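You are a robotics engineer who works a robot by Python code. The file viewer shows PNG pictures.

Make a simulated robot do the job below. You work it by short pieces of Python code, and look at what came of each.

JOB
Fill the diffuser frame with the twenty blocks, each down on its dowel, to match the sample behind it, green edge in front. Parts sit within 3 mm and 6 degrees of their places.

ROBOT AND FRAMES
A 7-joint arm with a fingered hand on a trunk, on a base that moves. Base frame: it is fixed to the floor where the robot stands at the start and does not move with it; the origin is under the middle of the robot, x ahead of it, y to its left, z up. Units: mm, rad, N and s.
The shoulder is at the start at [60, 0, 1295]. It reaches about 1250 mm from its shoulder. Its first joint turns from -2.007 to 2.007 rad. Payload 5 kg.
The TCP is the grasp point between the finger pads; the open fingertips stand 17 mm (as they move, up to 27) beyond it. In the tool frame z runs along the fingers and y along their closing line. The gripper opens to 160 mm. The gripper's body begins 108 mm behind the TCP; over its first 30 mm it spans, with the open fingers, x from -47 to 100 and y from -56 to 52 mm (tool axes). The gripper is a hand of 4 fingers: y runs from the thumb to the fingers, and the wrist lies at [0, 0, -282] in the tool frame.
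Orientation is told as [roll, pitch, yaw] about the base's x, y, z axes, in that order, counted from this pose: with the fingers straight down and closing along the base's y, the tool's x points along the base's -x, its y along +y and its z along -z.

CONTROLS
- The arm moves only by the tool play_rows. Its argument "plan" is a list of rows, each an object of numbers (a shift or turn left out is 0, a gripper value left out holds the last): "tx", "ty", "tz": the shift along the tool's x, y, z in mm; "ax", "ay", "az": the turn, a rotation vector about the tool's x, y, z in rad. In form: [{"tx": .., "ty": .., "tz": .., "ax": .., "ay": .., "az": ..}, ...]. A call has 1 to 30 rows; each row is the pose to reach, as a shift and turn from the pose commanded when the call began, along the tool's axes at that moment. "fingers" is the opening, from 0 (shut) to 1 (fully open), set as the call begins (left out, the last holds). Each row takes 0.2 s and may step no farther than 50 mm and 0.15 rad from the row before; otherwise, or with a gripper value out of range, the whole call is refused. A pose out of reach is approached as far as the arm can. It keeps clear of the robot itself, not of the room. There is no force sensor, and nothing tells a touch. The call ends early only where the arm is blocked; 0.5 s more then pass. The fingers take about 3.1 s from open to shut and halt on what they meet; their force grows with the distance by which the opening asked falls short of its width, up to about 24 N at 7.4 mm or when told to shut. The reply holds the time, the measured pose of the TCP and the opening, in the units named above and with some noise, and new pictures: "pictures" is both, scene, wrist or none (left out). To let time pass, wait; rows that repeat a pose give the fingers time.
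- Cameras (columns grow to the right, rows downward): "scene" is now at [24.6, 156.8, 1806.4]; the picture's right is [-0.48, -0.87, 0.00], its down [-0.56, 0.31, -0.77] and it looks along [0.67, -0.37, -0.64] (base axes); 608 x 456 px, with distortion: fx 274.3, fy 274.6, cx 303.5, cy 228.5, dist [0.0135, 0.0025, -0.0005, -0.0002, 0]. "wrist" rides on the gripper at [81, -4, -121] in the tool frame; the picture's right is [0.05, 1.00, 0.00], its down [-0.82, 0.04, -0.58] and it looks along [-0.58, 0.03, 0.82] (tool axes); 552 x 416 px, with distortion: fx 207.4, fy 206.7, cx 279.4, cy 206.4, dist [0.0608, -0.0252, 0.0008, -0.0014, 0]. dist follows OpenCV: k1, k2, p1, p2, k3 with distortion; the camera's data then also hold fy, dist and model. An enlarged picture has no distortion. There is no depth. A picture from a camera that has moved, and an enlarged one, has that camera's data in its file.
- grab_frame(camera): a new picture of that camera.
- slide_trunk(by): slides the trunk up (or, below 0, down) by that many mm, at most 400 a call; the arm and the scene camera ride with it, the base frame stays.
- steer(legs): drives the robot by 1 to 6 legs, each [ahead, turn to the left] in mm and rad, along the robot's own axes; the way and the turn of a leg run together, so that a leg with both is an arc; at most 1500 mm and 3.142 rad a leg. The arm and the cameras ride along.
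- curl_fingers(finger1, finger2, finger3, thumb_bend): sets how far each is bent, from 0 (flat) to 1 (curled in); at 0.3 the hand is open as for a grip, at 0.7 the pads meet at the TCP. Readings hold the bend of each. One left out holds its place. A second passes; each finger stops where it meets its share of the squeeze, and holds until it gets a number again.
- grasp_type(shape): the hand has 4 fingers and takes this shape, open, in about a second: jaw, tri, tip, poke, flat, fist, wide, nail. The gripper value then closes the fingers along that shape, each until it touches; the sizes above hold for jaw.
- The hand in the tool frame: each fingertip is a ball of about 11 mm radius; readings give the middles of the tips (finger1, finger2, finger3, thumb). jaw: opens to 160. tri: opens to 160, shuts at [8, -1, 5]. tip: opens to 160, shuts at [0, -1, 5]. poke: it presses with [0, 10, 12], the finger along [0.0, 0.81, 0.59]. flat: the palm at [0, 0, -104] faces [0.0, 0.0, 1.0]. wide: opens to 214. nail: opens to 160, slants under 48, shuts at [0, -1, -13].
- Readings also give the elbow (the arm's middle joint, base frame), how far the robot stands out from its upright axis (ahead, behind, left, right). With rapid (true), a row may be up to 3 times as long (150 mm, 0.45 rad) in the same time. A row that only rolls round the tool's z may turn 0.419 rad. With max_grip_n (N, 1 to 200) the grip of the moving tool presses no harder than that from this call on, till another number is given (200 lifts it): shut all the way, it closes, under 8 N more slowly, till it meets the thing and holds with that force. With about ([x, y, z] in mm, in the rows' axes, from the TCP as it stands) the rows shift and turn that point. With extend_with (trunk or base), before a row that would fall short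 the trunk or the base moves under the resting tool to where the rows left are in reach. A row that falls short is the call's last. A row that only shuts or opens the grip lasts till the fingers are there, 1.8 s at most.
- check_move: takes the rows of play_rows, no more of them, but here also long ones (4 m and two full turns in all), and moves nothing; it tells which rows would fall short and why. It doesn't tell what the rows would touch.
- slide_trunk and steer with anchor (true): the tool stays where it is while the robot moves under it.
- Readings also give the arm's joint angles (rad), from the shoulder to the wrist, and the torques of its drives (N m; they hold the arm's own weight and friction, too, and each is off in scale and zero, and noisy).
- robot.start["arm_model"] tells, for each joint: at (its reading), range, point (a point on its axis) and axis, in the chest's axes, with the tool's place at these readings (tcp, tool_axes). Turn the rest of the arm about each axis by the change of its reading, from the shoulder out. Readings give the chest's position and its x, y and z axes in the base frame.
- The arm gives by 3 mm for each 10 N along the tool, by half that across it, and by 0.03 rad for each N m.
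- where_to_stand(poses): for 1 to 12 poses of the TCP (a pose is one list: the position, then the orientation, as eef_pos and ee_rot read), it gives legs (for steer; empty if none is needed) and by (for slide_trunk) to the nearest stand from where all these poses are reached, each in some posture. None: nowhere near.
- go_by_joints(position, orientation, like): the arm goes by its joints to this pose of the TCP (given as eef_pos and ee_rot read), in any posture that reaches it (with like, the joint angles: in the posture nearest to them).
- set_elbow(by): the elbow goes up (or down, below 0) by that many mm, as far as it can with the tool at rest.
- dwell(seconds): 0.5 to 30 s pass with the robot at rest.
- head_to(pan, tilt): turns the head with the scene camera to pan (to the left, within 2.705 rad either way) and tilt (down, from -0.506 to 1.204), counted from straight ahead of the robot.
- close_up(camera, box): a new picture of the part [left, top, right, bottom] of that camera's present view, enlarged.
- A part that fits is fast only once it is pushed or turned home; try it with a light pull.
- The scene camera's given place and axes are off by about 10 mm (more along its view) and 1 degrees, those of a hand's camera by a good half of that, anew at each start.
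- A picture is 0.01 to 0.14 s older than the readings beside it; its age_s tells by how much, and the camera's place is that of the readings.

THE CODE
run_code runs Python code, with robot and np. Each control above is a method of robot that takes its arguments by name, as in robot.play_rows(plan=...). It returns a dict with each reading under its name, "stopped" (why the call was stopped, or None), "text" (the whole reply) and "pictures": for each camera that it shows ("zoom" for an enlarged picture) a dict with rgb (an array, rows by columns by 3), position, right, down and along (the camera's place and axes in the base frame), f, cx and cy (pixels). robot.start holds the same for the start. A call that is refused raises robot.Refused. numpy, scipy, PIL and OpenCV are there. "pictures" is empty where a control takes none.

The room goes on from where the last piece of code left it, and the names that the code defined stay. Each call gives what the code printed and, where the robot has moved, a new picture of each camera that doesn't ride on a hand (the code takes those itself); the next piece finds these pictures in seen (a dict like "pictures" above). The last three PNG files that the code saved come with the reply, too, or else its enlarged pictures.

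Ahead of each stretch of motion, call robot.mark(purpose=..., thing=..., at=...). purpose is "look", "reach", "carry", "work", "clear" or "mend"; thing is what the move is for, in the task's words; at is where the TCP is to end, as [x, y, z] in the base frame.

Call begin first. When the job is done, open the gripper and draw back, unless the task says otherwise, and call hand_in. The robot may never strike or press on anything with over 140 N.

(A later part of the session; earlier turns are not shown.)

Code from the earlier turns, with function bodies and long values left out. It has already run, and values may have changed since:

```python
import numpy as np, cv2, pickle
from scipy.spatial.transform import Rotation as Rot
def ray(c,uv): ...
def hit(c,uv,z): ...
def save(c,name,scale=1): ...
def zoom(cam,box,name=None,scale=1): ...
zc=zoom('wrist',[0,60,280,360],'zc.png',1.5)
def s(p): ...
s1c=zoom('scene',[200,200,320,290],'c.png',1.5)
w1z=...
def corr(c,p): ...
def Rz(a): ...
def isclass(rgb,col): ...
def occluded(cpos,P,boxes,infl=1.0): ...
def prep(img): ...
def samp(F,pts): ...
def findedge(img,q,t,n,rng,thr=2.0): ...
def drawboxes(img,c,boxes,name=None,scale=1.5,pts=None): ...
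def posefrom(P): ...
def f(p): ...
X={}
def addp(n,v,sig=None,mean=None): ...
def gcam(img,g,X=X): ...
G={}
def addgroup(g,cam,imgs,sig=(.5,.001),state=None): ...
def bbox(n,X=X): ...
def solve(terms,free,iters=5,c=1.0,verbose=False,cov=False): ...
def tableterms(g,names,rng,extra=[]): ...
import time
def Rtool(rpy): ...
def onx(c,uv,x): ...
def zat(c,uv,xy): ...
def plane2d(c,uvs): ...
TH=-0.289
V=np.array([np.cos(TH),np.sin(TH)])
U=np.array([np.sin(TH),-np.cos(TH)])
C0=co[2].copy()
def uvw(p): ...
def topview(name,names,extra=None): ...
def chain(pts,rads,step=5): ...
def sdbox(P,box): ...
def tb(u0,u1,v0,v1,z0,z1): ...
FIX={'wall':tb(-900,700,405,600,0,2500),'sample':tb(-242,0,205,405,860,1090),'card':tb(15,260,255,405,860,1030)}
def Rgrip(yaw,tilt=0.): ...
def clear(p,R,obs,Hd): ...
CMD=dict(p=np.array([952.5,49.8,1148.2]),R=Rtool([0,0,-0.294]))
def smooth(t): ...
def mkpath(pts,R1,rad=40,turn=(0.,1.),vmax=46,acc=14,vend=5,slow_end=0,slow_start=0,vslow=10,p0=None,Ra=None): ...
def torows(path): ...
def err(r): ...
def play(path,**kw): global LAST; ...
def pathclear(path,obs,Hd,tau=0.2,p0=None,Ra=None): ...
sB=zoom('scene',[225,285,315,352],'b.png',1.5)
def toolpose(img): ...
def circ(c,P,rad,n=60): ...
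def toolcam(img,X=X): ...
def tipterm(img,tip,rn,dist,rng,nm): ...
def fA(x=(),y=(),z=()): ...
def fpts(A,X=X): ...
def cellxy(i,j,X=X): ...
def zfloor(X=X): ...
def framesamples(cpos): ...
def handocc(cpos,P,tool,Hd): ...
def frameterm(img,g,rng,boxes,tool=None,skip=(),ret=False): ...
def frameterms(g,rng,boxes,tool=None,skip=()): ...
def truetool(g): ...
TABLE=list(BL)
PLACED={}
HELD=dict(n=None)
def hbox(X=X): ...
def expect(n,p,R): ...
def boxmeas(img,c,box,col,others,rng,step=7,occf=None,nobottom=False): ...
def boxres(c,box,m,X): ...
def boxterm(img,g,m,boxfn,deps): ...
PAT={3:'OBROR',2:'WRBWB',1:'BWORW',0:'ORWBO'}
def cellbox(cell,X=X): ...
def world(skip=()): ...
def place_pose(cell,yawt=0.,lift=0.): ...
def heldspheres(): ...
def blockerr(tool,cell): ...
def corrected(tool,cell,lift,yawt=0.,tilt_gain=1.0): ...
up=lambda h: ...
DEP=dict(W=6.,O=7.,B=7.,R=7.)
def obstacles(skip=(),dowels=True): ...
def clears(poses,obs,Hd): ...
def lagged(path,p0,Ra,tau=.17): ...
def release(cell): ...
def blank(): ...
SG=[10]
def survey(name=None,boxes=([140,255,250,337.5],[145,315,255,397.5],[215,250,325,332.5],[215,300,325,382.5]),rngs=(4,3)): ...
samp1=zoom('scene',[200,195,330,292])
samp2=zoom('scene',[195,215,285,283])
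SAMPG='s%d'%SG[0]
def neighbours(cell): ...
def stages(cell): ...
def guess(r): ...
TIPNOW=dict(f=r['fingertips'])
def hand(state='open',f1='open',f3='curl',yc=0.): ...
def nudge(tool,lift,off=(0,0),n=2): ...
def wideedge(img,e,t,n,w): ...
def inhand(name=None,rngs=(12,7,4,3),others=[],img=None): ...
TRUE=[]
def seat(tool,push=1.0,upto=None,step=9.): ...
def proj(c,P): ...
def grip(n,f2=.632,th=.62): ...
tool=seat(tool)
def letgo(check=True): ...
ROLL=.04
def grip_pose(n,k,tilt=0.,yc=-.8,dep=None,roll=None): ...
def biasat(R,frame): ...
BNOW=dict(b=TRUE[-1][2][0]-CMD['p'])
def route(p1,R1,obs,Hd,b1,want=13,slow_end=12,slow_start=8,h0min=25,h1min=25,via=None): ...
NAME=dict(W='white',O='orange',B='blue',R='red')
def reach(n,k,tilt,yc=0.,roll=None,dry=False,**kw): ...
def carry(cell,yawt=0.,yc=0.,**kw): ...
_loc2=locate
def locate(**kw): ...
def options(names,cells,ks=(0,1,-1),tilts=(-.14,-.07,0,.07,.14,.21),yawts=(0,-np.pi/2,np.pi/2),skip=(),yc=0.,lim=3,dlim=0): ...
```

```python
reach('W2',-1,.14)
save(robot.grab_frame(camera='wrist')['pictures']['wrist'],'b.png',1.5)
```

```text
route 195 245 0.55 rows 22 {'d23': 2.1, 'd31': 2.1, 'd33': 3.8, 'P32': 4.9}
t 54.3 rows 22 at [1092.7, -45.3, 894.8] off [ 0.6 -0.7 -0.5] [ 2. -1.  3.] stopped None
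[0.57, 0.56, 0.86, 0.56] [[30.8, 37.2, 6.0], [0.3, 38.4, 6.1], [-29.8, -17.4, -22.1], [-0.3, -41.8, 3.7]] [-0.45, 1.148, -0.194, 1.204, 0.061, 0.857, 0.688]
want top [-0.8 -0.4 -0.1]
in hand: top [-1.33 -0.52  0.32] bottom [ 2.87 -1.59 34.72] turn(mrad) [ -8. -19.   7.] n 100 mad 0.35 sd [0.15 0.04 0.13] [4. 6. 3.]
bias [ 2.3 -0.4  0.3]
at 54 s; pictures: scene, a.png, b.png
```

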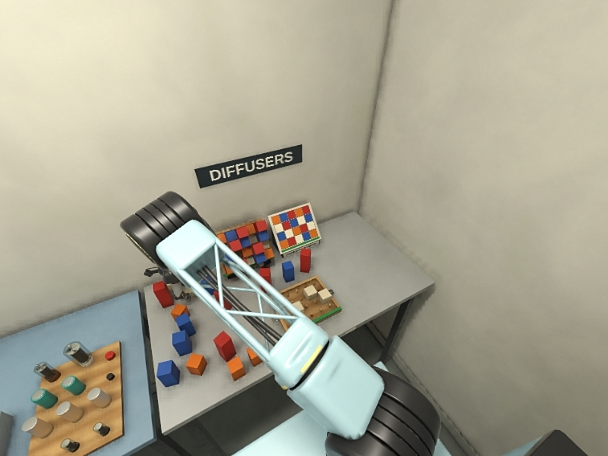

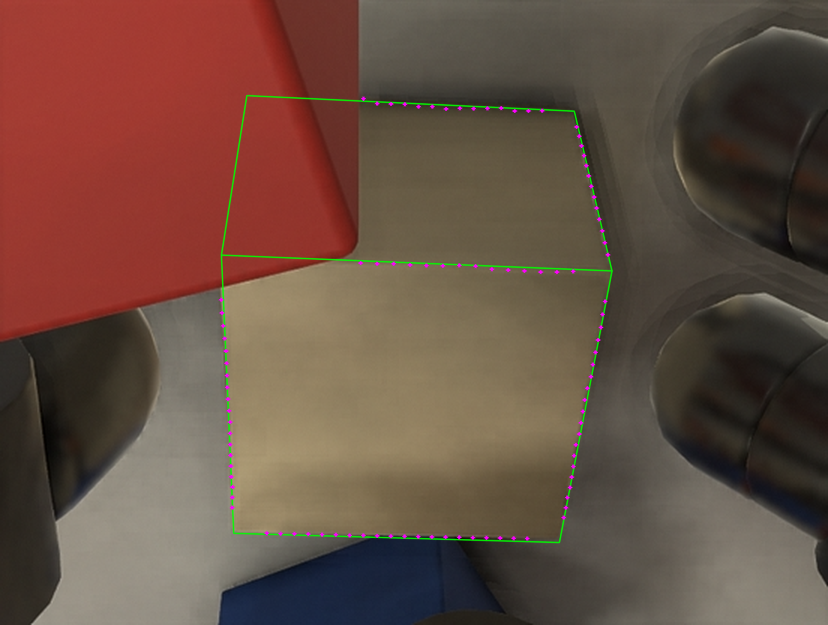

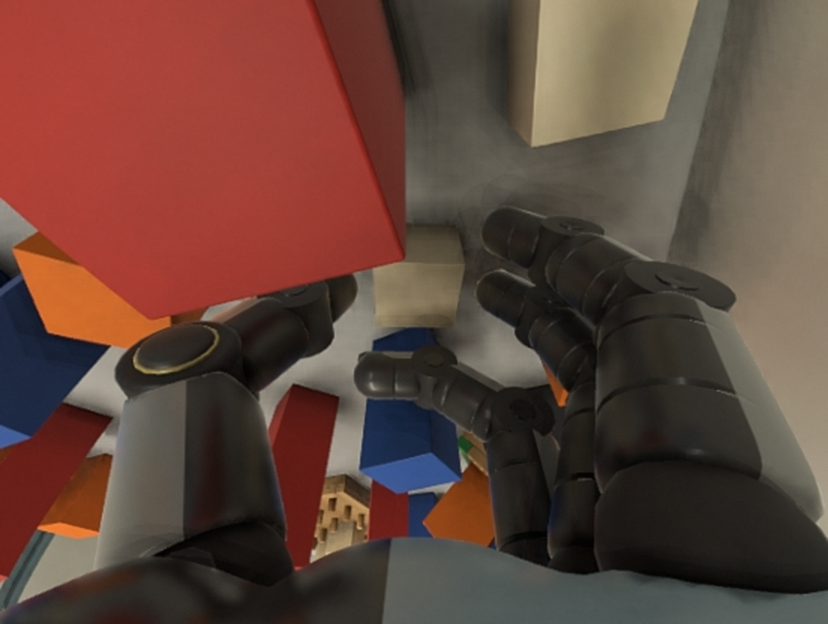

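```python
addp('SM',[-123,335,985,.95],[30,30,40,.5])   # u,v,z of the floor's middle, lean
def smpose(X=X):
    u,v,z,a=X['SM'];return np.r_[C0+U*u+V*v,z],Rz(X['F'][2])@Rot.from_euler('y',-a).as_matrix()
def smbox(i,j,X=X):
    o_,R=smpose(X);h=X['H'+PAT[j][i]][0];p_=X['fp'][0];return (o_+R@np.array([(j-1.5)*p_,(2-i)*p_,h/2]),R,np.array([X['S'][0],X['S'][0],h]))
def smtop(i,j,a,b,X):
    c0,R,dim=smbox(i,j,X);return c0+R@(np.array([a,b,1])*dim/2)
obsv=[(s1c,'s1',(2,3,1,1),(270,222)),(s1c,'s1',(2,3,-1,-1),(367,270)),(s1c,'s1',(1,0,-1,1),(308,545)),(s1c,'s1',(0,1,1,1),(155,418)),(s1c,'s1',(0,0,-1,1),(211,563)),(s1c,'s1',(0,3,1,1),(106,273)),(s1c,'s1',(3,0,-1,1),(437,483)),(samp2,SAMPG,(4,3,1,-1),(705,47)),(samp2,SAMPG,(4,0,-1,-1),(799,417)),(samp2,SAMPG,(3,1,-1,-1),(704,365))]
def fn(X): return np.concatenate([proj(gcam(im,g,X),[smtop(*k,X)])[0]-s(uv) for im,g,k,uv in obsv])
solve([(['SM'],fn,1.)],['SM'],iters=10,c=30);print(X['SM'],fn(X).round(1))
for rng in(6,3):
    T=[]
    for im,g in((s1c,'s1'),(samp2,SAMPG),(w1z[4],'w1'),(w1z[3],'w1'),(zc,'w0')):
        for i in range(5):
            for j in range(4):
                m=boxmeas(im,gcam(im,g),smbox(i,j),PAT[j][i],[smbox(a,b) for a in range(5) for b in range(4) if (a,b)!=(i,j)],rng,nobottom=True)
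                if m is not None and len(m)>2: T.append(boxterm(im,g,m,lambda X,i=i,j=j:smbox(i,j,X),['SM']))
    sd=solve(T,['SM'],iters=3,c=rng/4,cov=True,verbose=False)
print(X['SM'],sd)
o_,Rs=smpose();SMB={'sm%d%d'%(i,j):smbox(i,j) for i in range(5) for j in range(4) if PAT[j][i]!='W' or i in(0,4) or j==0}
SMB['smplate']=(o_+Rs@np.array([0,0,-2.]),Rs,np.array([190,231,21.]))
SMB['smstand']=(o_+Rs@np.array([0,0,-112.]),Rs,np.array([190,202,200.]))
drawboxes(s1c,gcam(s1c,'s1'),[v for k,v in SMB.items() if k!='smstand'],'a.png');drawboxes(w1z[4],gcam(w1z[4],'w1'),[v for k,v in SMB.items() if k!='smstand'],'b.png')
for k in('sm00','sm01','sm02','sm03','sm10','sm12','sm31','sm30','sm23','smplate'):
    c0,R,dim=SMB[k];P=np.array([c0+R@(np.array([a,b,d])*dim/2) for a in(-1,1) for b in(-1,1) for d in(-1,1)]);Q=np.array([np.r_[uvw(p),p[2]] for p in P]);print(k,Q.min(0).round(),Q.max(0).round())
c=gcam(samp1,SAMPG);print('card',[ (uvw(p).round(),) for p in hit(c,[s((580,441)),s((836,345))],X['zt'][0])])
v=ray(c,[s((475,147)),s((769,54))]);t=(400-uvw(c['position'])[1])/(v[:,:2]@V);P=c['position']+v*t[:,None];print([(uvw(p).round(),p[2].round()) for p in P])
```

```text
[-125.11   321.882  970.701    0.881] [ 1.  -1.5  2.  -1.4 -6.6  0.2  5.3  3.2 -1.2  0.5  0.3 -0.1  0.2  0.3 -0.8 -0.5 -1.2  0.1  1.  -0.4]
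[-124.785  322.616  969.915    0.873] {'SM': array([0.054, 0.072, 0.142, 0.001])}
sm00 [-226.  225.  908.] [-187.  296.  976.]
sm01 [-226.  232.  939.] [-187.  322. 1024.]
sm02 [-227.  296.  970.] [-187.  348. 1023.]
sm03 [-227.  304. 1002.] [-187.  375. 1070.]
sm10 [-186.  186.  908.] [-146.  296. 1008.]
sm12 [-186.  239.  970.] [-146.  349. 1071.]
sm31 [-104.  213.  939.] [ -64.  322. 1040.]
sm30 [-104.  206.  908.] [-64. 296. 992.]
sm23 [-145.  265. 1002.] [-105.  375. 1103.]
smplate [-240.  255.  889.] [  -9.  393. 1048.]
card [(array([ 36., 274.]),), (array([233., 271.]),)]
[(array([ 30., 400.]), np.float64(1026.0)), (array([250., 400.]), np.float64(1024.0))]
at 54 s; pictures: a.png, b.png
```

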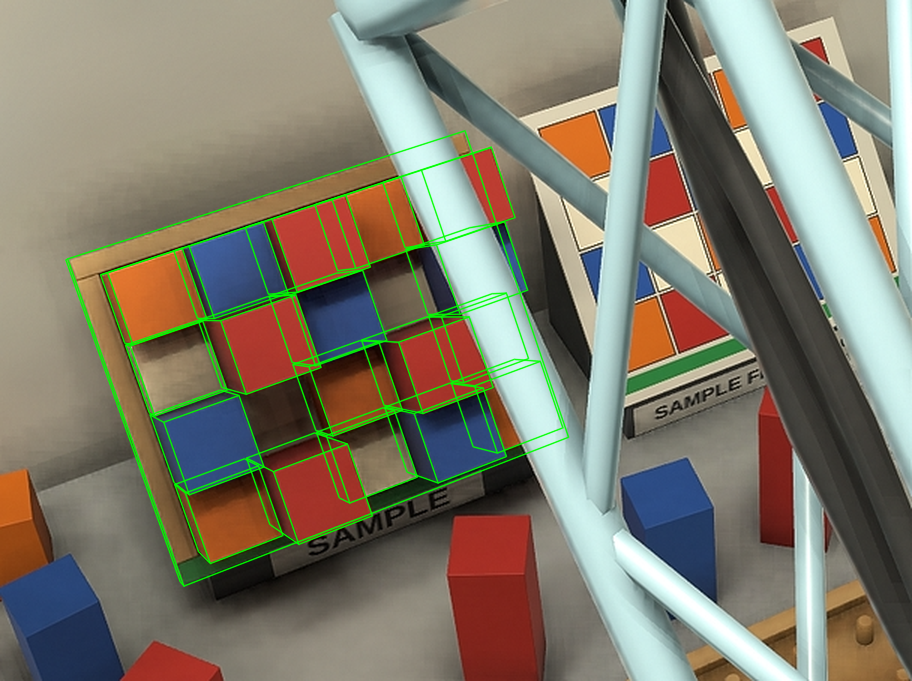

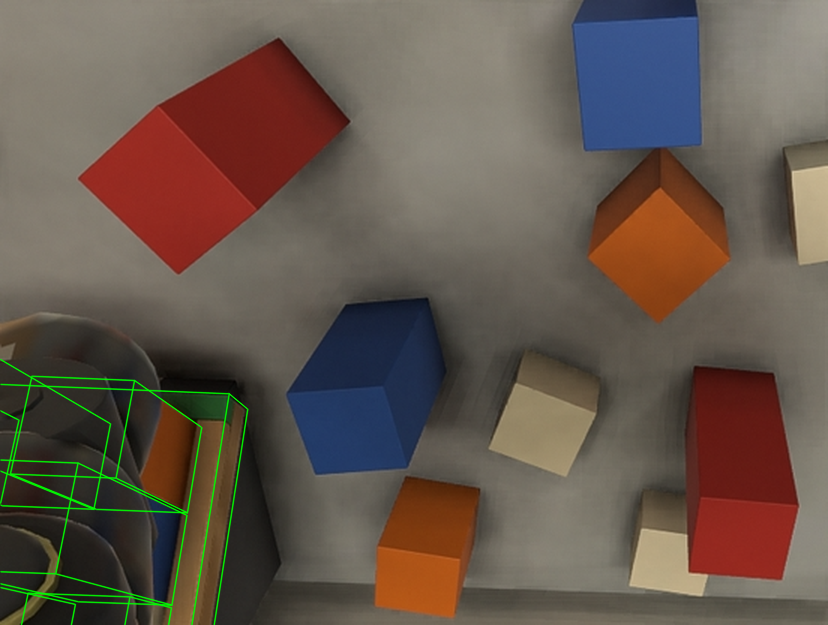

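```python
del FIX['sample'];FIX.update(SMB);FIX['card']=tb(20,255,255,405,860,1030)
def route(p1,R1,obs,Hd,b1,want=14,slow_end=12,slow_start=8,h0min=25,h1min=25):
    """p1: true pose wanted; returns commanded poses"""
    b0=BNOW['b'];p0,Ra=CMD['p']+b0,CMD['R']
    v0=clears([(p0+[0,0,h],Ra) for h in range(0,120,4)],obs,Hd);v1=clears([(p1+[0,0,h],R1) for h in range(0,120,4)],obs,Hd)
    need={n:min(want,v0[n]-(.3 if v0[n]<2 else 1.2),v1[n]-(.3 if v1[n]<2 else 1.2)) for n in obs}
    d=(p1-p0)[:2];L=np.linalg.norm(d);nrm=np.array([-d[1],d[0],0])/L;nrm*=-np.sign(nrm[:2]@V)
    cands=[]
    for h0 in range(h0min,260,10):
        for h1 in range(h1min,260,10):
            dz=abs(p0[2]+h0-p1[2]-h1)
            if dz>110: continue
            for bow in(0,40,80,120):
                if bow>L/3: continue
                for fr_ in(.55,.3): cands.append((h0+h1+(0 if fr_>.5 else 30)+.3*dz+2*np.hypot(L/2,bow)-L+.2*bow,h0,h1,bow,fr_))
    cands.sort();A=Hd[Hd[:,2]>-140][::3];rv=Rot.from_matrix(R1@Ra.T).as_rotvec();ts=np.linspace(0,1,16);Rs=[Rot.from_rotvec(rv*t).as_matrix()@Ra for t in ts];bad={}
    near={n:b for n,b in obs.items() if n[0]!='d'};last=None
    for _,h0,h1,bow,fr_ in cands:
        a,b=p0+[0,0,h0],p1+[0,0,h1]
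        if (h0,h1,bow) not in bad:
            poses=[(a+(b-a)*t+nrm*bow*min(2*min(t,1-t),.5+2*t*(1-t)-.25),R) for t,R in zip(ts,Rs)]
            if last and clears(poses,{last:near[last]},A)[last]<need[last]: bad[h0,h1,bow]=True;continue
            q=clears(poses,near,A);w_=min(near,key=lambda n:q[n]-need[n]);bad[h0,h1,bow]=q[w_]<need[w_];last=w_
        if bad[h0,h1,bow]: continue
        pts,rad=([a,b,p1],[h0*fr_,h1*fr_]) if not bow else ([a,(a+b)/2+nrm*bow,b,p1],[h0*fr_,L/4,h1*fr_])
        path=mkpath(pts,R1,rad=rad,turn=(max(h0*(1-fr_),2),-h1*(1-fr_*.6)),slow_end=slow_end,slow_start=slow_start,vslow=12,p0=p0,Ra=Ra)
        q=clears(lagged(path,p0,Ra),obs,Hd)
        if all(q[n]>=need[n] for n in obs):
            w_=sorted(q,key=q.get)[:5];print('route',h0,h1,bow,fr_,'rows',len(path),{n:round(q[n],1) for n in w_})
            sm=smooth((np.arange(1,len(path)+1)/len(path)-.2)/.6);BNOW['b']=np.array(b1,float)
            return [(p-(b0+(b1-b0)*t),R) for (p,R),t in zip(path,sm)]
    raise RuntimeError('no route')
grip('W2')
t0=time.time();tool=carry((0,2),-np.pi/2);print(time.time()-t0)
```

```text
gripped 55.5 [0.57, 0.61, 0.86, 0.62] [[30.8, 37.2, 6.0], [0.6, 27.5, 7.4], [-29.8, -17.4, -22.1], [0.4, -29.0, 4.7]]
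in hand: top [-1.49  0.36  0.99] bottom [ 2.74 -0.82 35.38] turn(mrad) [ -4. -18.  12.] n 95 mad 0.56 sd [0.18 0.04 0.16] [4. 7. 3.]
stages [(35.0, [0.0, 1.9], 2.6), (16.0, [0.0, 0.0], 2.0)]
clear at seat {'open': (2.1, 'd01'), 'shut': (3.7, 'd01')}
route 125 75 0 0.55 rows 16 {'table': -0.3, 'P11': 8.8, 'B1': 12.3, 'O1': 14.5, 'R2': 15.1}
t 59.2 rows 17 at [765.8, -256.8, 950.3] off [-0.2 -1.4  0.3] [-2. -0. -0.] stopped None
[0.57, 0.6, 0.86, 0.62] [[30.8, 37.2, 6.0], [0.6, 27.5, 7.4], [-29.8, -17.4, -22.1], [-0.3, -27.6, 3.1]] [-0.079, 0.677, -0.145, 2.18, -0.117, 0.25, 0.061]
in hand: top [-1.36  1.74  0.27] bottom [ 3.46 -0.7  34.52] turn(mrad) [32. -1.  4.] n 127 mad 0.14 sd [0.09 0.03 0.11] [3. 3. 2.]
w22 true-cmd [ 2.32 -2.26  0.33] [ 2.1  0.  -1.7] blocks 142 0.12 frame 455 0.24 sd [0.22 0.13 0.05]
bottom vs dowel (ahead,left,up) [-0.5   1.02 42.96] yaw deg 0.12 tilt deg [ 2.14 -1.07]
14.327428579330444
at 59 s; pictures: scene, a.png, b.png
```

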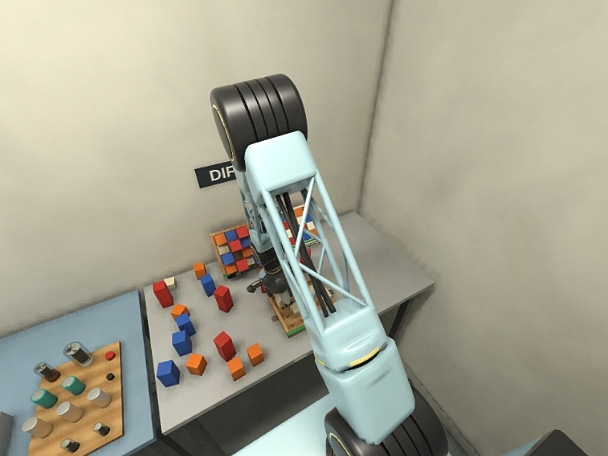

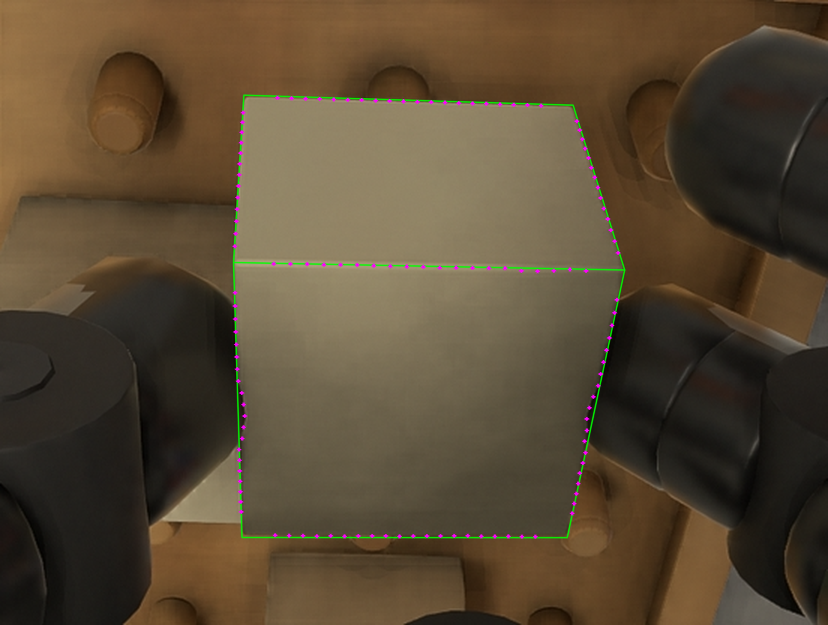

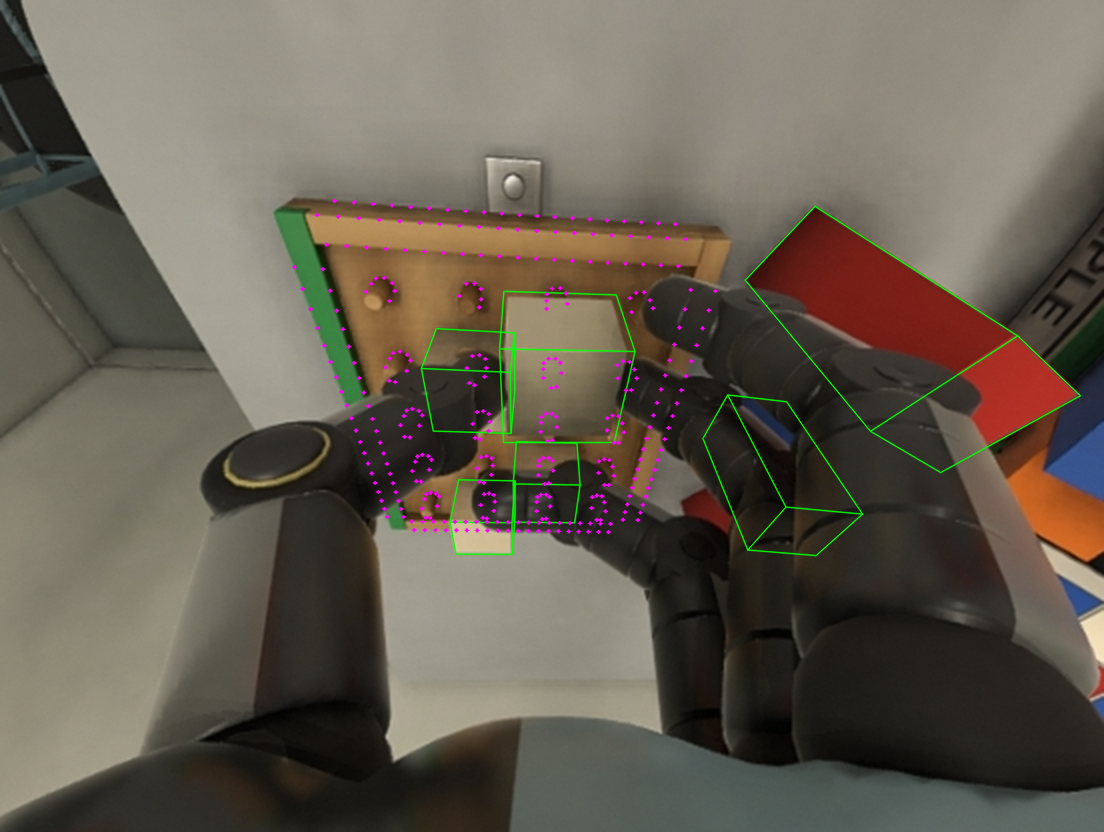

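```python
ROLL=.02
def seated(): 
    e,yw=HELD['e'];return HELD['ok'] and HELD['loc'] and abs(e[2])<2.0 and np.abs(e[:2]).max()<1.2
tool=seat(tool)
if seated(): letgo()
else: print('NOT SEATED')
```

```text
bottom vs dowel (ahead,left,up) [-0.5   1.02 42.96] yaw deg 0.12 tilt deg [ 2.14 -1.07]
t 60.8 rows 7 at [765.3, -256.2, 906.6] off [ 0.1 -0.7  0.7] [-2. -2.  1.] stopped None
[0.57, 0.6, 0.86, 0.62] [[30.8, 37.2, 6.0], [0.1, 30.3, 8.5], [-29.8, -17.4, -22.1], [-0.3, -27.6, 3.1]]
in hand: top [-1.49  1.94 -0.26] bottom [ 3.26 -0.67 33.98] turn(mrad) [38. -3. 13.] n 103 mad 0.25 sd [0.11 0.04 0.14] [4. 4. 3.]
w23 true-cmd [ 2.5  -1.61  1.26] [-0.8 -1.4 -1.8] blocks 142 0.16 frame 315 0.35 sd [0.22 0.1  0.05]
bottom vs dowel (ahead,left,up) [0.06 0.47 0.49] yaw deg -0.58 tilt deg [0.16 0.26]
released 62.1 [0.57, 0.56, 0.86, 0.56] [[30.8, 37.2, 6.0], [0.1, 38.2, 7.8], [-29.8, -17.4, -22.1], [-0.3, -38.2, 3.3]]
in hand: top [-2.23 -1.03 -0.16] bottom [ 3.47 -3.91 33.92] turn(mrad) [ 42.  26. -16.] n 40 mad 0.15 sd [ 9.57  2.17 14.99] [ 48. 134.  38.]
w24 true-cmd [ 8.32 -1.57  2.66] [-2.  -7.6  1.5] blocks 224 0.19 frame 325 0.34 sd [0.21 0.1  0.05]
bottom vs dowel (ahead,left,up) [2.61 2.34 1.69] yaw deg 1.32 tilt deg [ 0.27 -1.37]
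{'P11': [0.01, 0.04, -0.0, -0.09], 'P41': [-0.22, 0.19, 0.0, -0.18], 'P32': [-0.23, 0.15, -0.0, -0.16], 'P02': [-0.15, 0.26, 0.02, -0.02]}
at 62 s; pictures: scene, b.png, a.png
```

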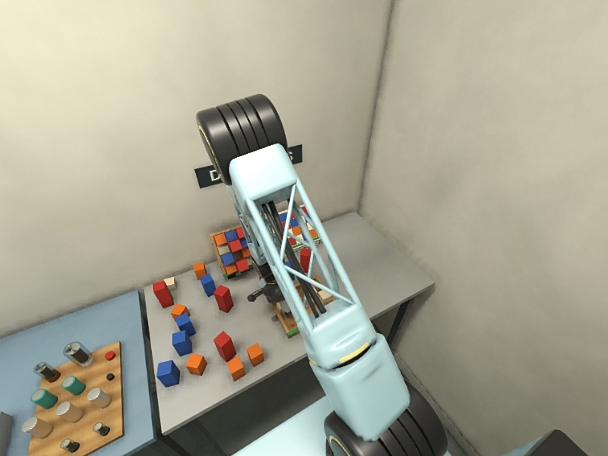

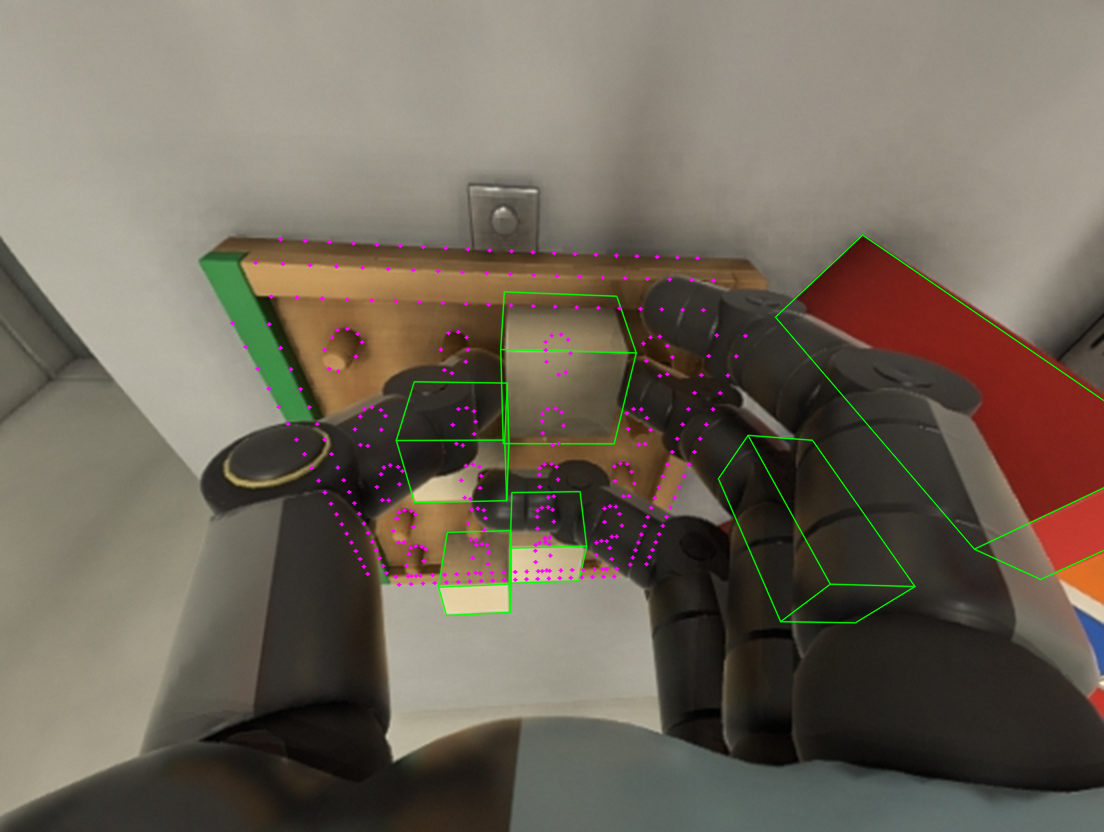

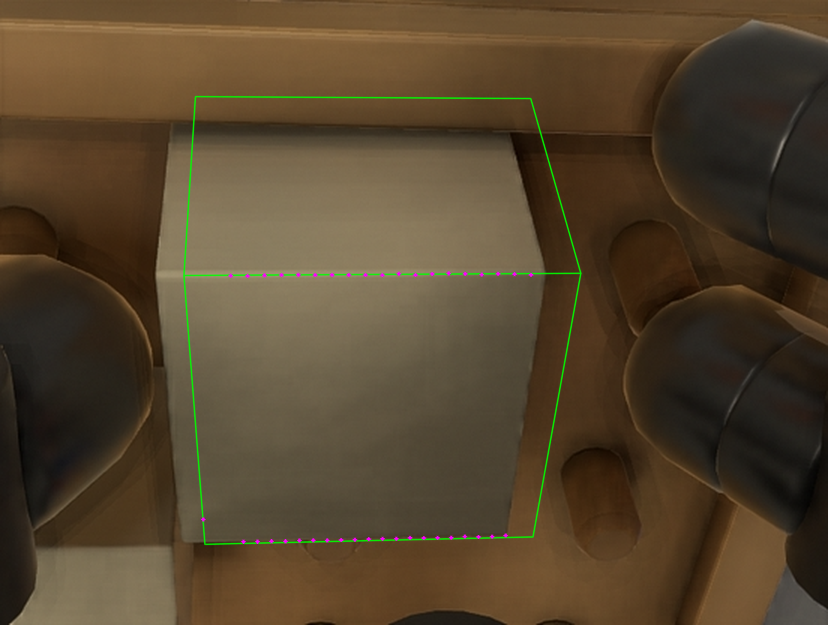

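```python
X['hb'][:]=[-1,-5,0,.03,0,0]
inhand('c.png',rngs=(24,16,10,6,4,3));blockerr(truetool('w24'),(0,2))
BNOW['b']=np.array([2.5,-1.6,1.])
DEP.update(W=5.4,O=6.2,B=6.2,R=6.2)
options(['W1'],[(2,0)],ks=(0,),tilts=(.1,.12,.14,.16),dlim=-2)
reach('W1',0,.125,dry=True,h0min=35)
```

```text
in hand: top [ 0.44 -3.98  1.5 ] bottom [-2.65 -8.14 35.78] turn(mrad) [  81. -230.   -4.] n 104 mad 0.35 sd [0.16 0.06 0.16] [6. 4. 4.]
bottom vs dowel (ahead,left,up) [-1.43 -4.05  0.38] yaw deg -0.78 tilt deg [ 2.27 13.09]
W1 k 0 yaw   -8 tilt 0.10 5.6 wall | 20@0:1 20@90:2
W1 k 0 yaw   -8 tilt 0.12 8.4 R1 | 20@0:1 20@90:2
W1 k 0 yaw   -8 tilt 0.14 6.6 R1 | 20@0:1 20@90:2
W1 k 0 yaw   -8 tilt 0.16 4.9 R1 | 20@0:1 20@90:2
route 95 115 0 0.55 rows 19 {'d01': 0.6, 'd03': 5.1, 'P02': 6.5, 'R1': 7.9, 'self': 8.2}
every row is in reach
fingertips at the last pose, as now bent (base frame): [[1174.0, 40.0, 885.0], [1201.0, 28.0, 887.0], [1202.0, -33.0, 920.0], [1170.0, -41.0, 891.0]]
at 62 s; pictures: scene, c.png
```

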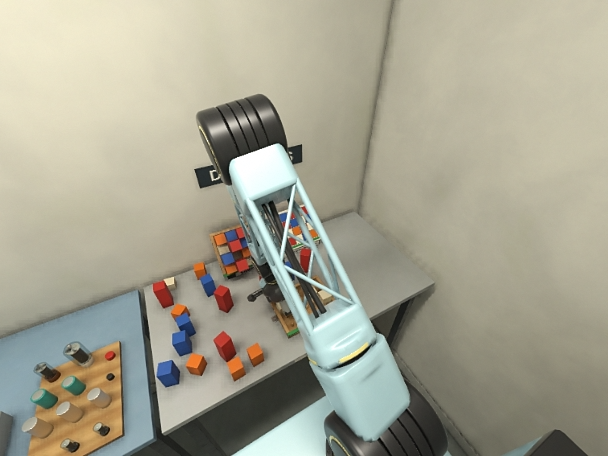

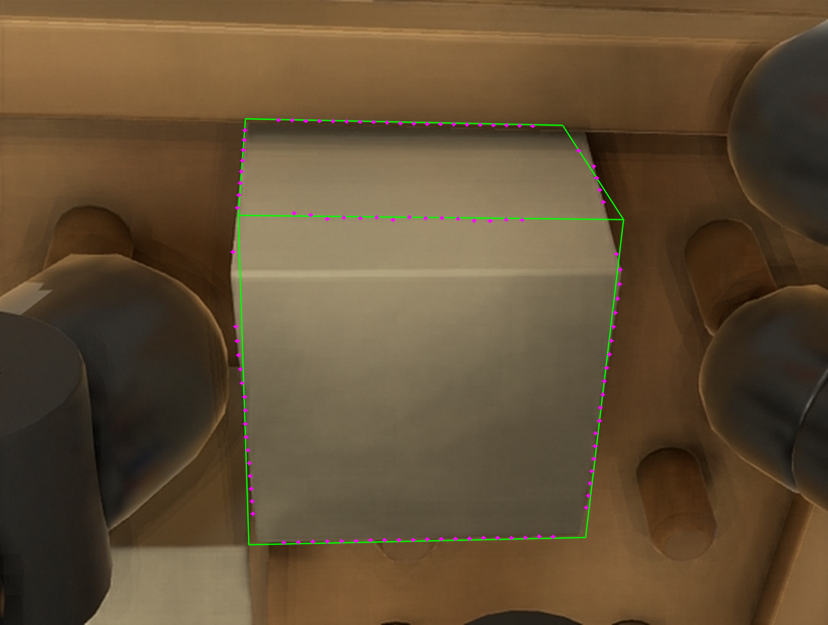

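```python
pt,Rt=truetool('w6');c=gcam(sB,'s6')
def ony(c,uv,y,pt,Rt):
    v=ray(c,[s(uv)])[0]@Rt;o_=(c['position']-pt)@Rt;return (o_+v*(y-o_[1])/v[1]).round(0)
for uv,y in(((238,97),12),((260,70),-12),((247,156),12),((272,165),12),((247,260),40),((272,130),10)): print(uv,ony(c,uv,y,pt,Rt))
print('camera body',[ony(c,uv,y,pt,Rt) for uv,y in(((697,310),8),((735,290),-15),((748,250),-15),((655,278),8))])
def rims():
    fp=X['fp'];o_=np.r_[X['F'][:2],zfloor()+fp[4]/2];R=Rz(X['F'][2]);hx,hy=2*fp[0]+fp[1],2.5*fp[0]+fp[1];w=fp[2]
    return [(o_+R@np.array([sg*(hx+w/2),0,0]),R,np.array([w,2*hy+2*w,fp[4]])) for sg in(-1,1)]+[(o_+R@np.array([0,sg*(hy+w/2),0]),R,np.array([2*hx,w,fp[4]])) for sg in(-1,1)]
_inhand=inhand
def inhand(name=None,rngs=(12,7,4,3),img=None):
    p,R=CMD['p']+BNOW['b'],CMD['R'];cell=HELD.get('cell')
    ob=[b for k,b in world((HELD['n'],)).items() if not(k[0]=='P' and PLACED[(int(k[1]),int(k[2]))]==HELD['n'])]+rims()
    return _inhand(name,rngs,[((b[0]-p)@R,R.T@b[1],b[2]+[1,1,3]) for b in ob if np.linalg.norm(b[0]-p)<220],img)
def checkplaced(name=None,box=[265,268,349,331]):
    SG[0]+=1;g='s%d'%SG[0];addgroup(g,'scene',[zoom('scene',box)],(1,.001));im=G[g]['imgs'][0];wd=world()
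    for rng in(5,3):
        T=tableterms(g,TABLE,rng,[cellbox(c) for c in PLACED])+frameterms(g,rng,list(wd.values()),skip=[i*4+j for i,j in PLACED]);cnt={}
        for cell in PLACED:
            n='P%d%d'%cell;m=boxmeas(im,gcam(im,g),cellbox(cell),PAT[cell[1]][cell[0]],[v for k,v in wd.items() if k!=n]+rims(),rng,step=5,nobottom=True);cnt[n]=0 if m is None else len(m)
            if m is not None and len(m)>2: T.append(boxterm(im,g,m,lambda X,cell=cell:cellbox(cell,X),[n]))
        solve(T,['d'+g]+[n for n in cnt if cnt[n]>14],iters=3,c=rng/4)
    print({n:(np.r_[(np.r_[X[n][:2],0]@Rz(X['F'][2]))[:2],np.degrees(X[n][2]),X[n][3]].round(1).tolist(),cnt[n]) for n in cnt})
    if name: drawboxes(im,gcam(im,g),[cellbox(c) for c in PLACED],name)
save(sB,'a.png')
```

```text
(238, 97) [ -59.   12. -168.]
(260, 70) [ -69.  -12. -146.]
(247, 156) [ -60.   12. -136.]
(272, 165) [ -51.   12. -136.]
(247, 260) [ -44.   40. -127.]
(272, 130) [ -50.   10. -153.]
camera body [array([  94.,    8., -139.]), array([  96.,  -15., -117.]), array([ 101.,  -15., -142.]), array([  81.,    8., -148.])]
at 62 s; pictures: a.png
```

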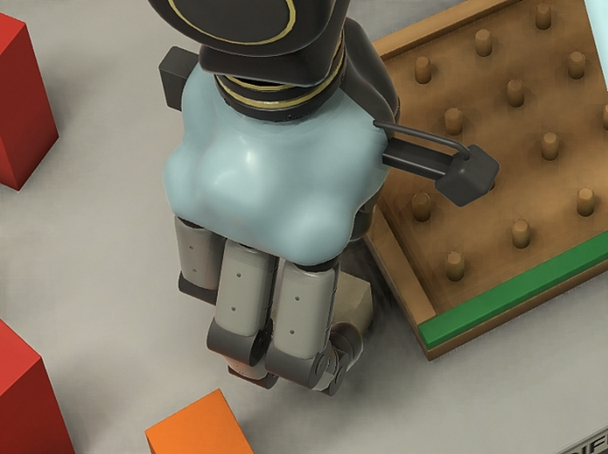

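```python
_h=hand
def hand(state='open',f1='open',f3='curl',yc=0.):
    return np.r_[_h(state,f1,f3,yc),[[-52,-6,-142,10],[-52,6,-142,10]]]
reach('W1',0,.125,h0min=35)
save(robot.grab_frame(camera='wrist')['pictures']['wrist'],'b.png',1.5)
checkplaced('c.png')
```

```text
route 95 115 0 0.55 rows 19 {'d01': 0.6, 'd03': 5.1, 'P02': 6.5, 'R1': 7.9, 'self': 8.2}
t 66.5 rows 19 at [1184.4, -4.2, 893.5] off [-0.3  1.3 -1.8] [2. 1. 1.] stopped None
[0.57, 0.56, 0.86, 0.56] [[30.8, 37.2, 6.0], [-0.8, 37.9, 7.7], [-29.8, -17.4, -22.1], [-0.6, -40.5, 4.5]] [-0.223, 1.248, 0.283, 0.998, -0.415, 0.826, -0.869]
want top [-0.7 -0.5 -0.2]
in hand: top [-2.46 -1.27 -0.09] bottom [ 1.26 -2.07 34.37] turn(mrad) [  3. -17.  -1.] n 56 mad 0.15 sd [0.24 0.06 0.3 ] [4. 6. 3.]
BLOCK NOT AS EXPECTED
{'P11': ([0.2, 0.2, -0.3, 0.1], 41), 'P41': ([-0.1, 0.1, -0.2, -0.2], 71), 'P32': ([-0.1, 0.1, -0.0, -0.2], 37), 'P02': ([-0.1, 0.2, 0.9, -0.1], 34)}
at 66 s; pictures: scene, a.png, b.png, c.png
```

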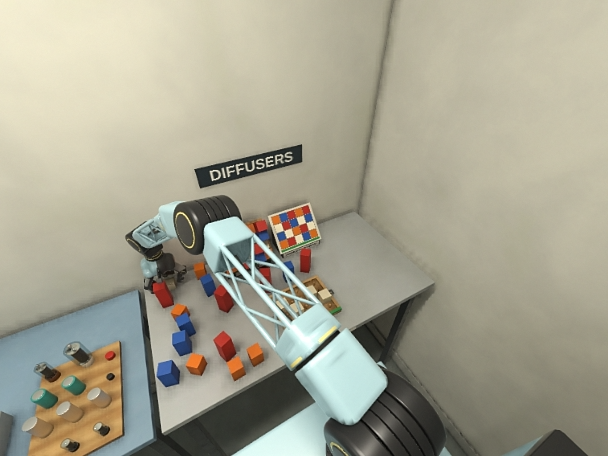

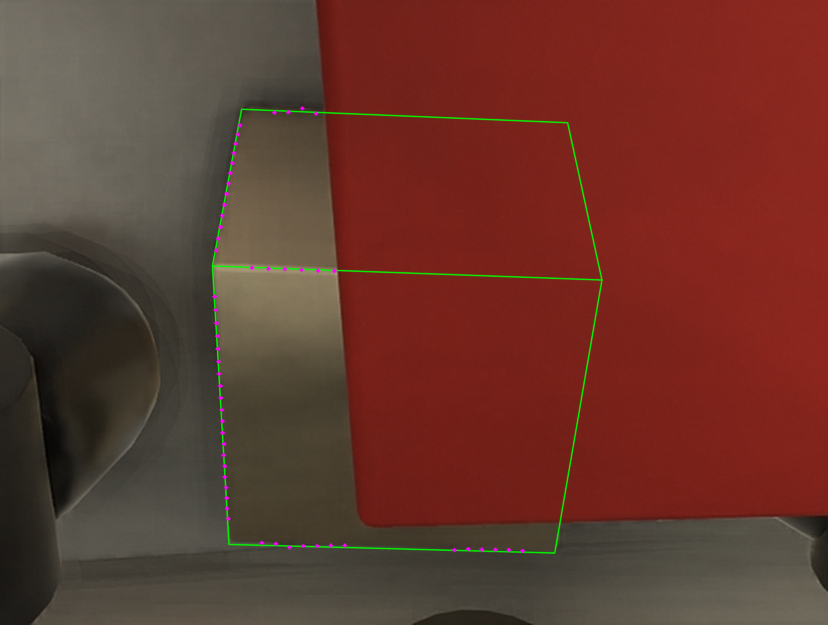

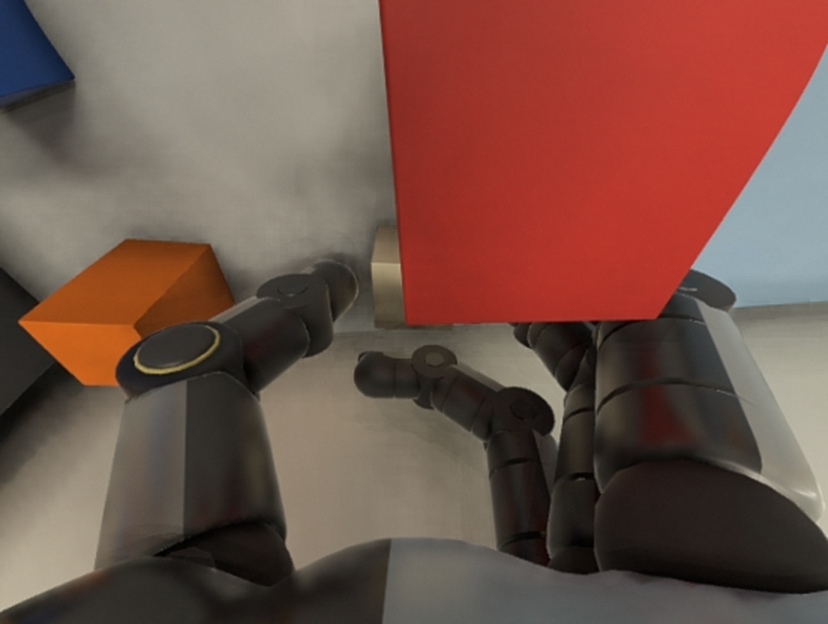

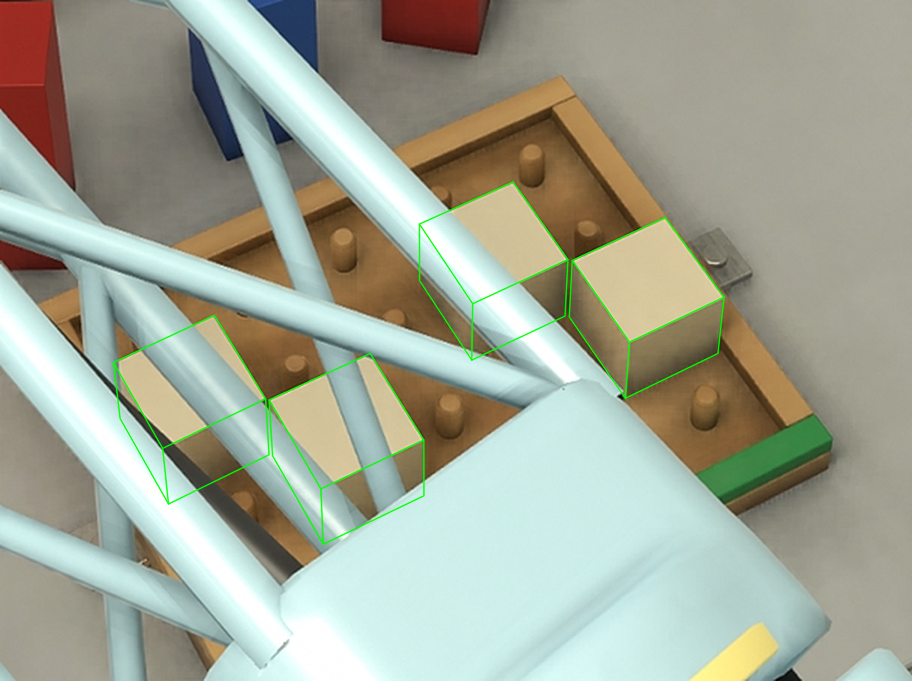

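```python
BNOW['b']=BNOW['b']-CMD['R']@HELD['d']
def grip(n,f2=.632,th=.62,strict=True):
    r=robot.curl_fingers(finger2=f2,thumb_bend=th);print('gripped',r['t'],r['bend'],r['fingertips']);TIPNOW['f']=r['fingertips']
    guess(r);inhand('a.png',rngs=(20,12,7,4,3));f=r['fingertips']
    assert (HELD['ok'] or not strict) and 52<f[1][1]-f[3][1]<61.5,'check the grip'
    if n in TABLE: TABLE.remove(n)
    X['hb'][1]+=1.3;X['hb'][3]+=.03   # it rolls that much in the pinch once it is lifted
def stages(cell):
    nb=neighbours(cell);gap=X['fp'][0]-X['S'][0]-.15;out=[]
    g=np.arange(-2,2.01,.125);DX,DY=np.meshgrid(g,g,indexing='ij')
    def marg(d,c):
        k=X['P%d%d'%c];e=np.r_[k[:2],0]@Rz(X['F'][2]);m=[gap-20*abs(k[2])+s_*(e[a]-D_) for a,(s_,D_) in enumerate(zip(d,(DX,DY))) if s_];return np.max(m,axis=0)
    for L in sorted({round(h) for d,h,c in nb},reverse=True):
        now=np.min([marg(d,c) for d,h,c in nb if round(h)==L],axis=0)
        old=[marg(d,c) for d,h,c in nb if round(h)>L];pen=np.min(old,axis=0)<-.3 if old else np.zeros(DX.shape,bool)
        sc=np.minimum(now,2.8)-.15*np.hypot(DX,DY)-100*pen;k=np.unravel_index(sc.argmax(),sc.shape)
        out.append((float(L),np.array([DX[k],DY[k]]),float(now[k])))
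    return out+[(16.,np.zeros(2),2.)]
grip('W1',strict=False)
tool=carry((2,0),0.)
```

```text
gripped 67.6 [0.57, 0.61, 0.86, 0.62] [[30.8, 37.2, 6.0], [-0.2, 27.8, 8.3], [-29.8, -17.4, -22.1], [-0.4, -29.7, 5.1]]
in hand: top [-1.49 -0.51 -0.59] bottom [ 2.36 -1.32 33.85] turn(mrad) [  4. -14.   2.] n 37 mad 0.23 sd [0.5  0.09 0.54] [ 5. 15.  4.]
stages [(35.0, [-1.8, 0.0], 2.8), (16.0, [0.0, 0.0], 2.0)]
clear at seat {'open': (-0.3, 'd30'), 'shut': (1.0, 'd30')}
route 125 75 0 0.55 rows 21 {'table': 0.3, 'R1': 7.0, 'P11': 9.1, 'wall': 11.2, 'R2': 16.4}
t 72.3 rows 22 at [661.0, -316.8, 946.3] off [-0.4 -1.4 -2.1] [ 2. -1.  2.] stopped None
[0.57, 0.6, 0.86, 0.62] [[30.8, 37.2, 6.0], [0.1, 29.1, 8.3], [-29.8, -17.4, -22.1], [-0.2, -28.4, 4.1]] [0.588, 0.641, 0.243, 2.356, -0.569, 0.093, -1.415]
in hand: top [-1.98  1.14 -0.77] bottom [ 2.58 -0.58 33.56] turn(mrad) [30.  7.  1.] n 122 mad 0.17 sd [0.11 0.03 0.1 ] [3. 4. 2.]
w25 true-cmd [ 2.   -0.75 -0.84] [ 1.  -0.5 -0.2] blocks 267 0.18 frame 383 0.2 sd [0.13 0.11 0.06]
bottom vs dowel (ahead,left,up) [-1.97 -1.17 41.25] yaw deg 0.15 tilt deg [ 1.17 -0.25]
at 72 s; pictures: scene, a.png, b.png
```

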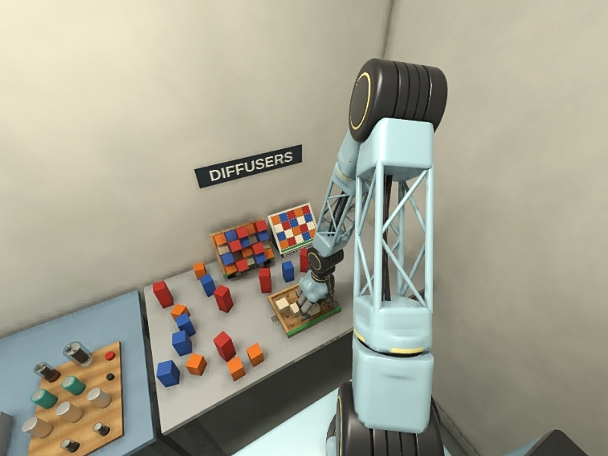

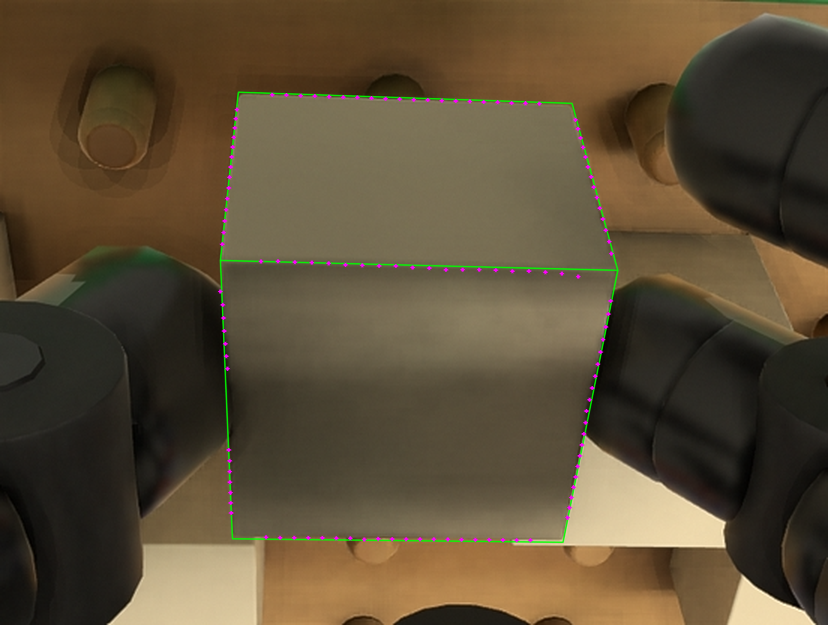

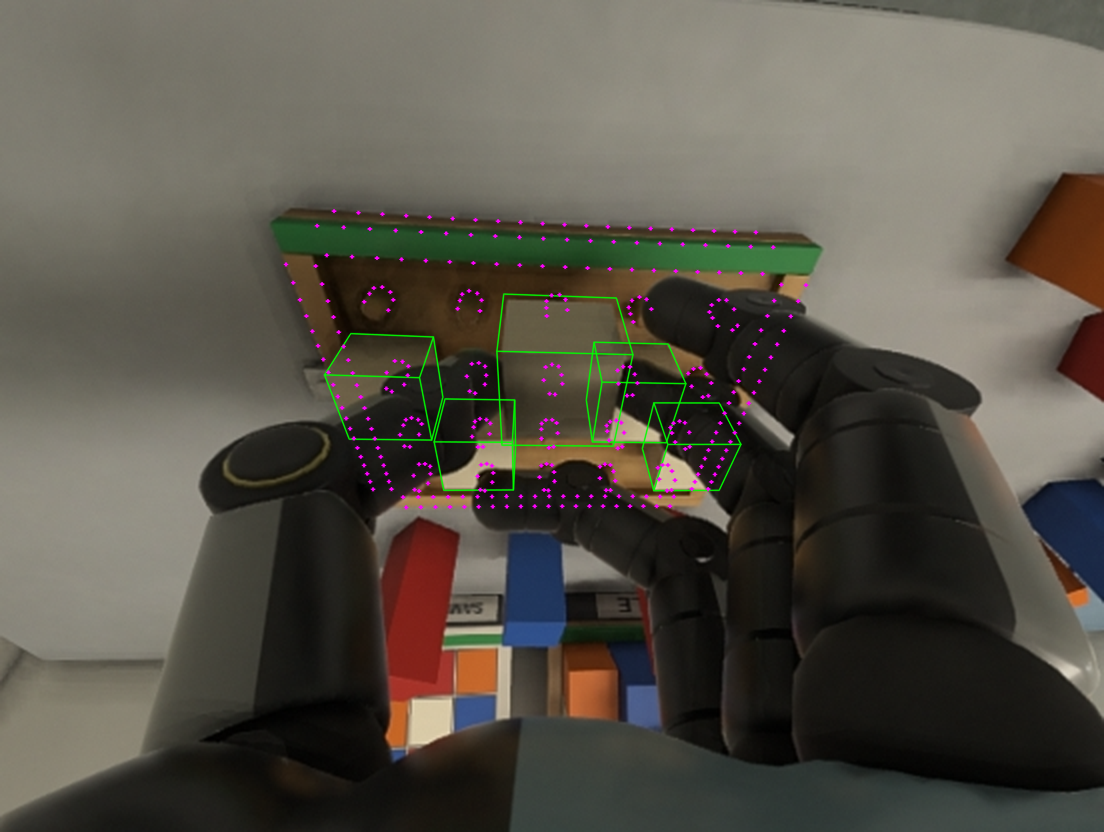

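```python
tool=seat(tool,push=-2.2);print(LAST['joint angles'])
e,yw=HELD['e']
if HELD['ok'] and HELD['loc'] and e[2]<4.5 and np.abs(e[:2]).max()<1.2: letgo()
else: print('NOT SEATED')
```

```text
bottom vs dowel (ahead,left,up) [-1.97 -1.17 41.25] yaw deg 0.15 tilt deg [ 1.17 -0.25]
t 74.1 rows 7 at [663.4, -314.9, 908.8] off [ 0.4 -0.4 -0.5] [-3.  4.  3.] stopped None
[0.57, 0.6, 0.86, 0.62] [[30.8, 37.2, 6.0], [0.1, 29.1, 8.3], [-29.8, -17.4, -22.1], [-0.5, -28.3, 4.3]]
in hand: top [-2.08  1.29 -0.83] bottom [ 3.54 -0.52 33.34] turn(mrad) [33. 38.  3.] n 100 mad 0.21 sd [0.15 0.04 0.13] [4. 7. 2.]
w26 true-cmd [ 2.88 -0.72 -0.42] [-3.1  3.2  2.2] blocks 139 0.17 frame 271 0.2 sd [0.2  0.12 0.07]
bottom vs dowel (ahead,left,up) [-0.23  0.16  2.71] yaw deg 0.06 tilt deg [1.9  0.45]
[0.468, 0.719, 0.115, 2.347, -0.574, -0.03, -1.393]
released 75.3 [0.57, 0.56, 0.86, 0.56] [[30.8, 37.2, 6.0], [0.0, 37.0, 7.2], [-29.8, -17.4, -22.1], [0.5, -42.4, 3.5]]
in hand: top [-0.41  1.22  1.45] bottom [ 4.49 -0.34 35.74] turn(mrad) [24. 17. -6.] n 102 mad 0.16 sd [0.12 0.03 0.13] [4. 5. 2.]
w27 true-cmd [ 3.26 -1.03 -0.5 ] [-3.5  2.4  2.5] blocks 222 0.18 frame 278 0.22 sd [0.18 0.11 0.07]
bottom vs dowel (ahead,left,up) [-0.38  0.27  0.13] yaw deg 0.61 tilt deg [0.65 0.02]
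{'P11': [0.11, 0.08, -0.0, 0.24], 'P41': [0.1, 0.07, -0.0, -0.0], 'P32': [0.05, 0.2, 0.0, -0.11], 'P02': [0.0, 0.0, 0.0, 0.0], 'P20': [-0.02, 0.26, 0.01, -0.02]}
at 75 s; pictures: scene, b.png, a.png
```

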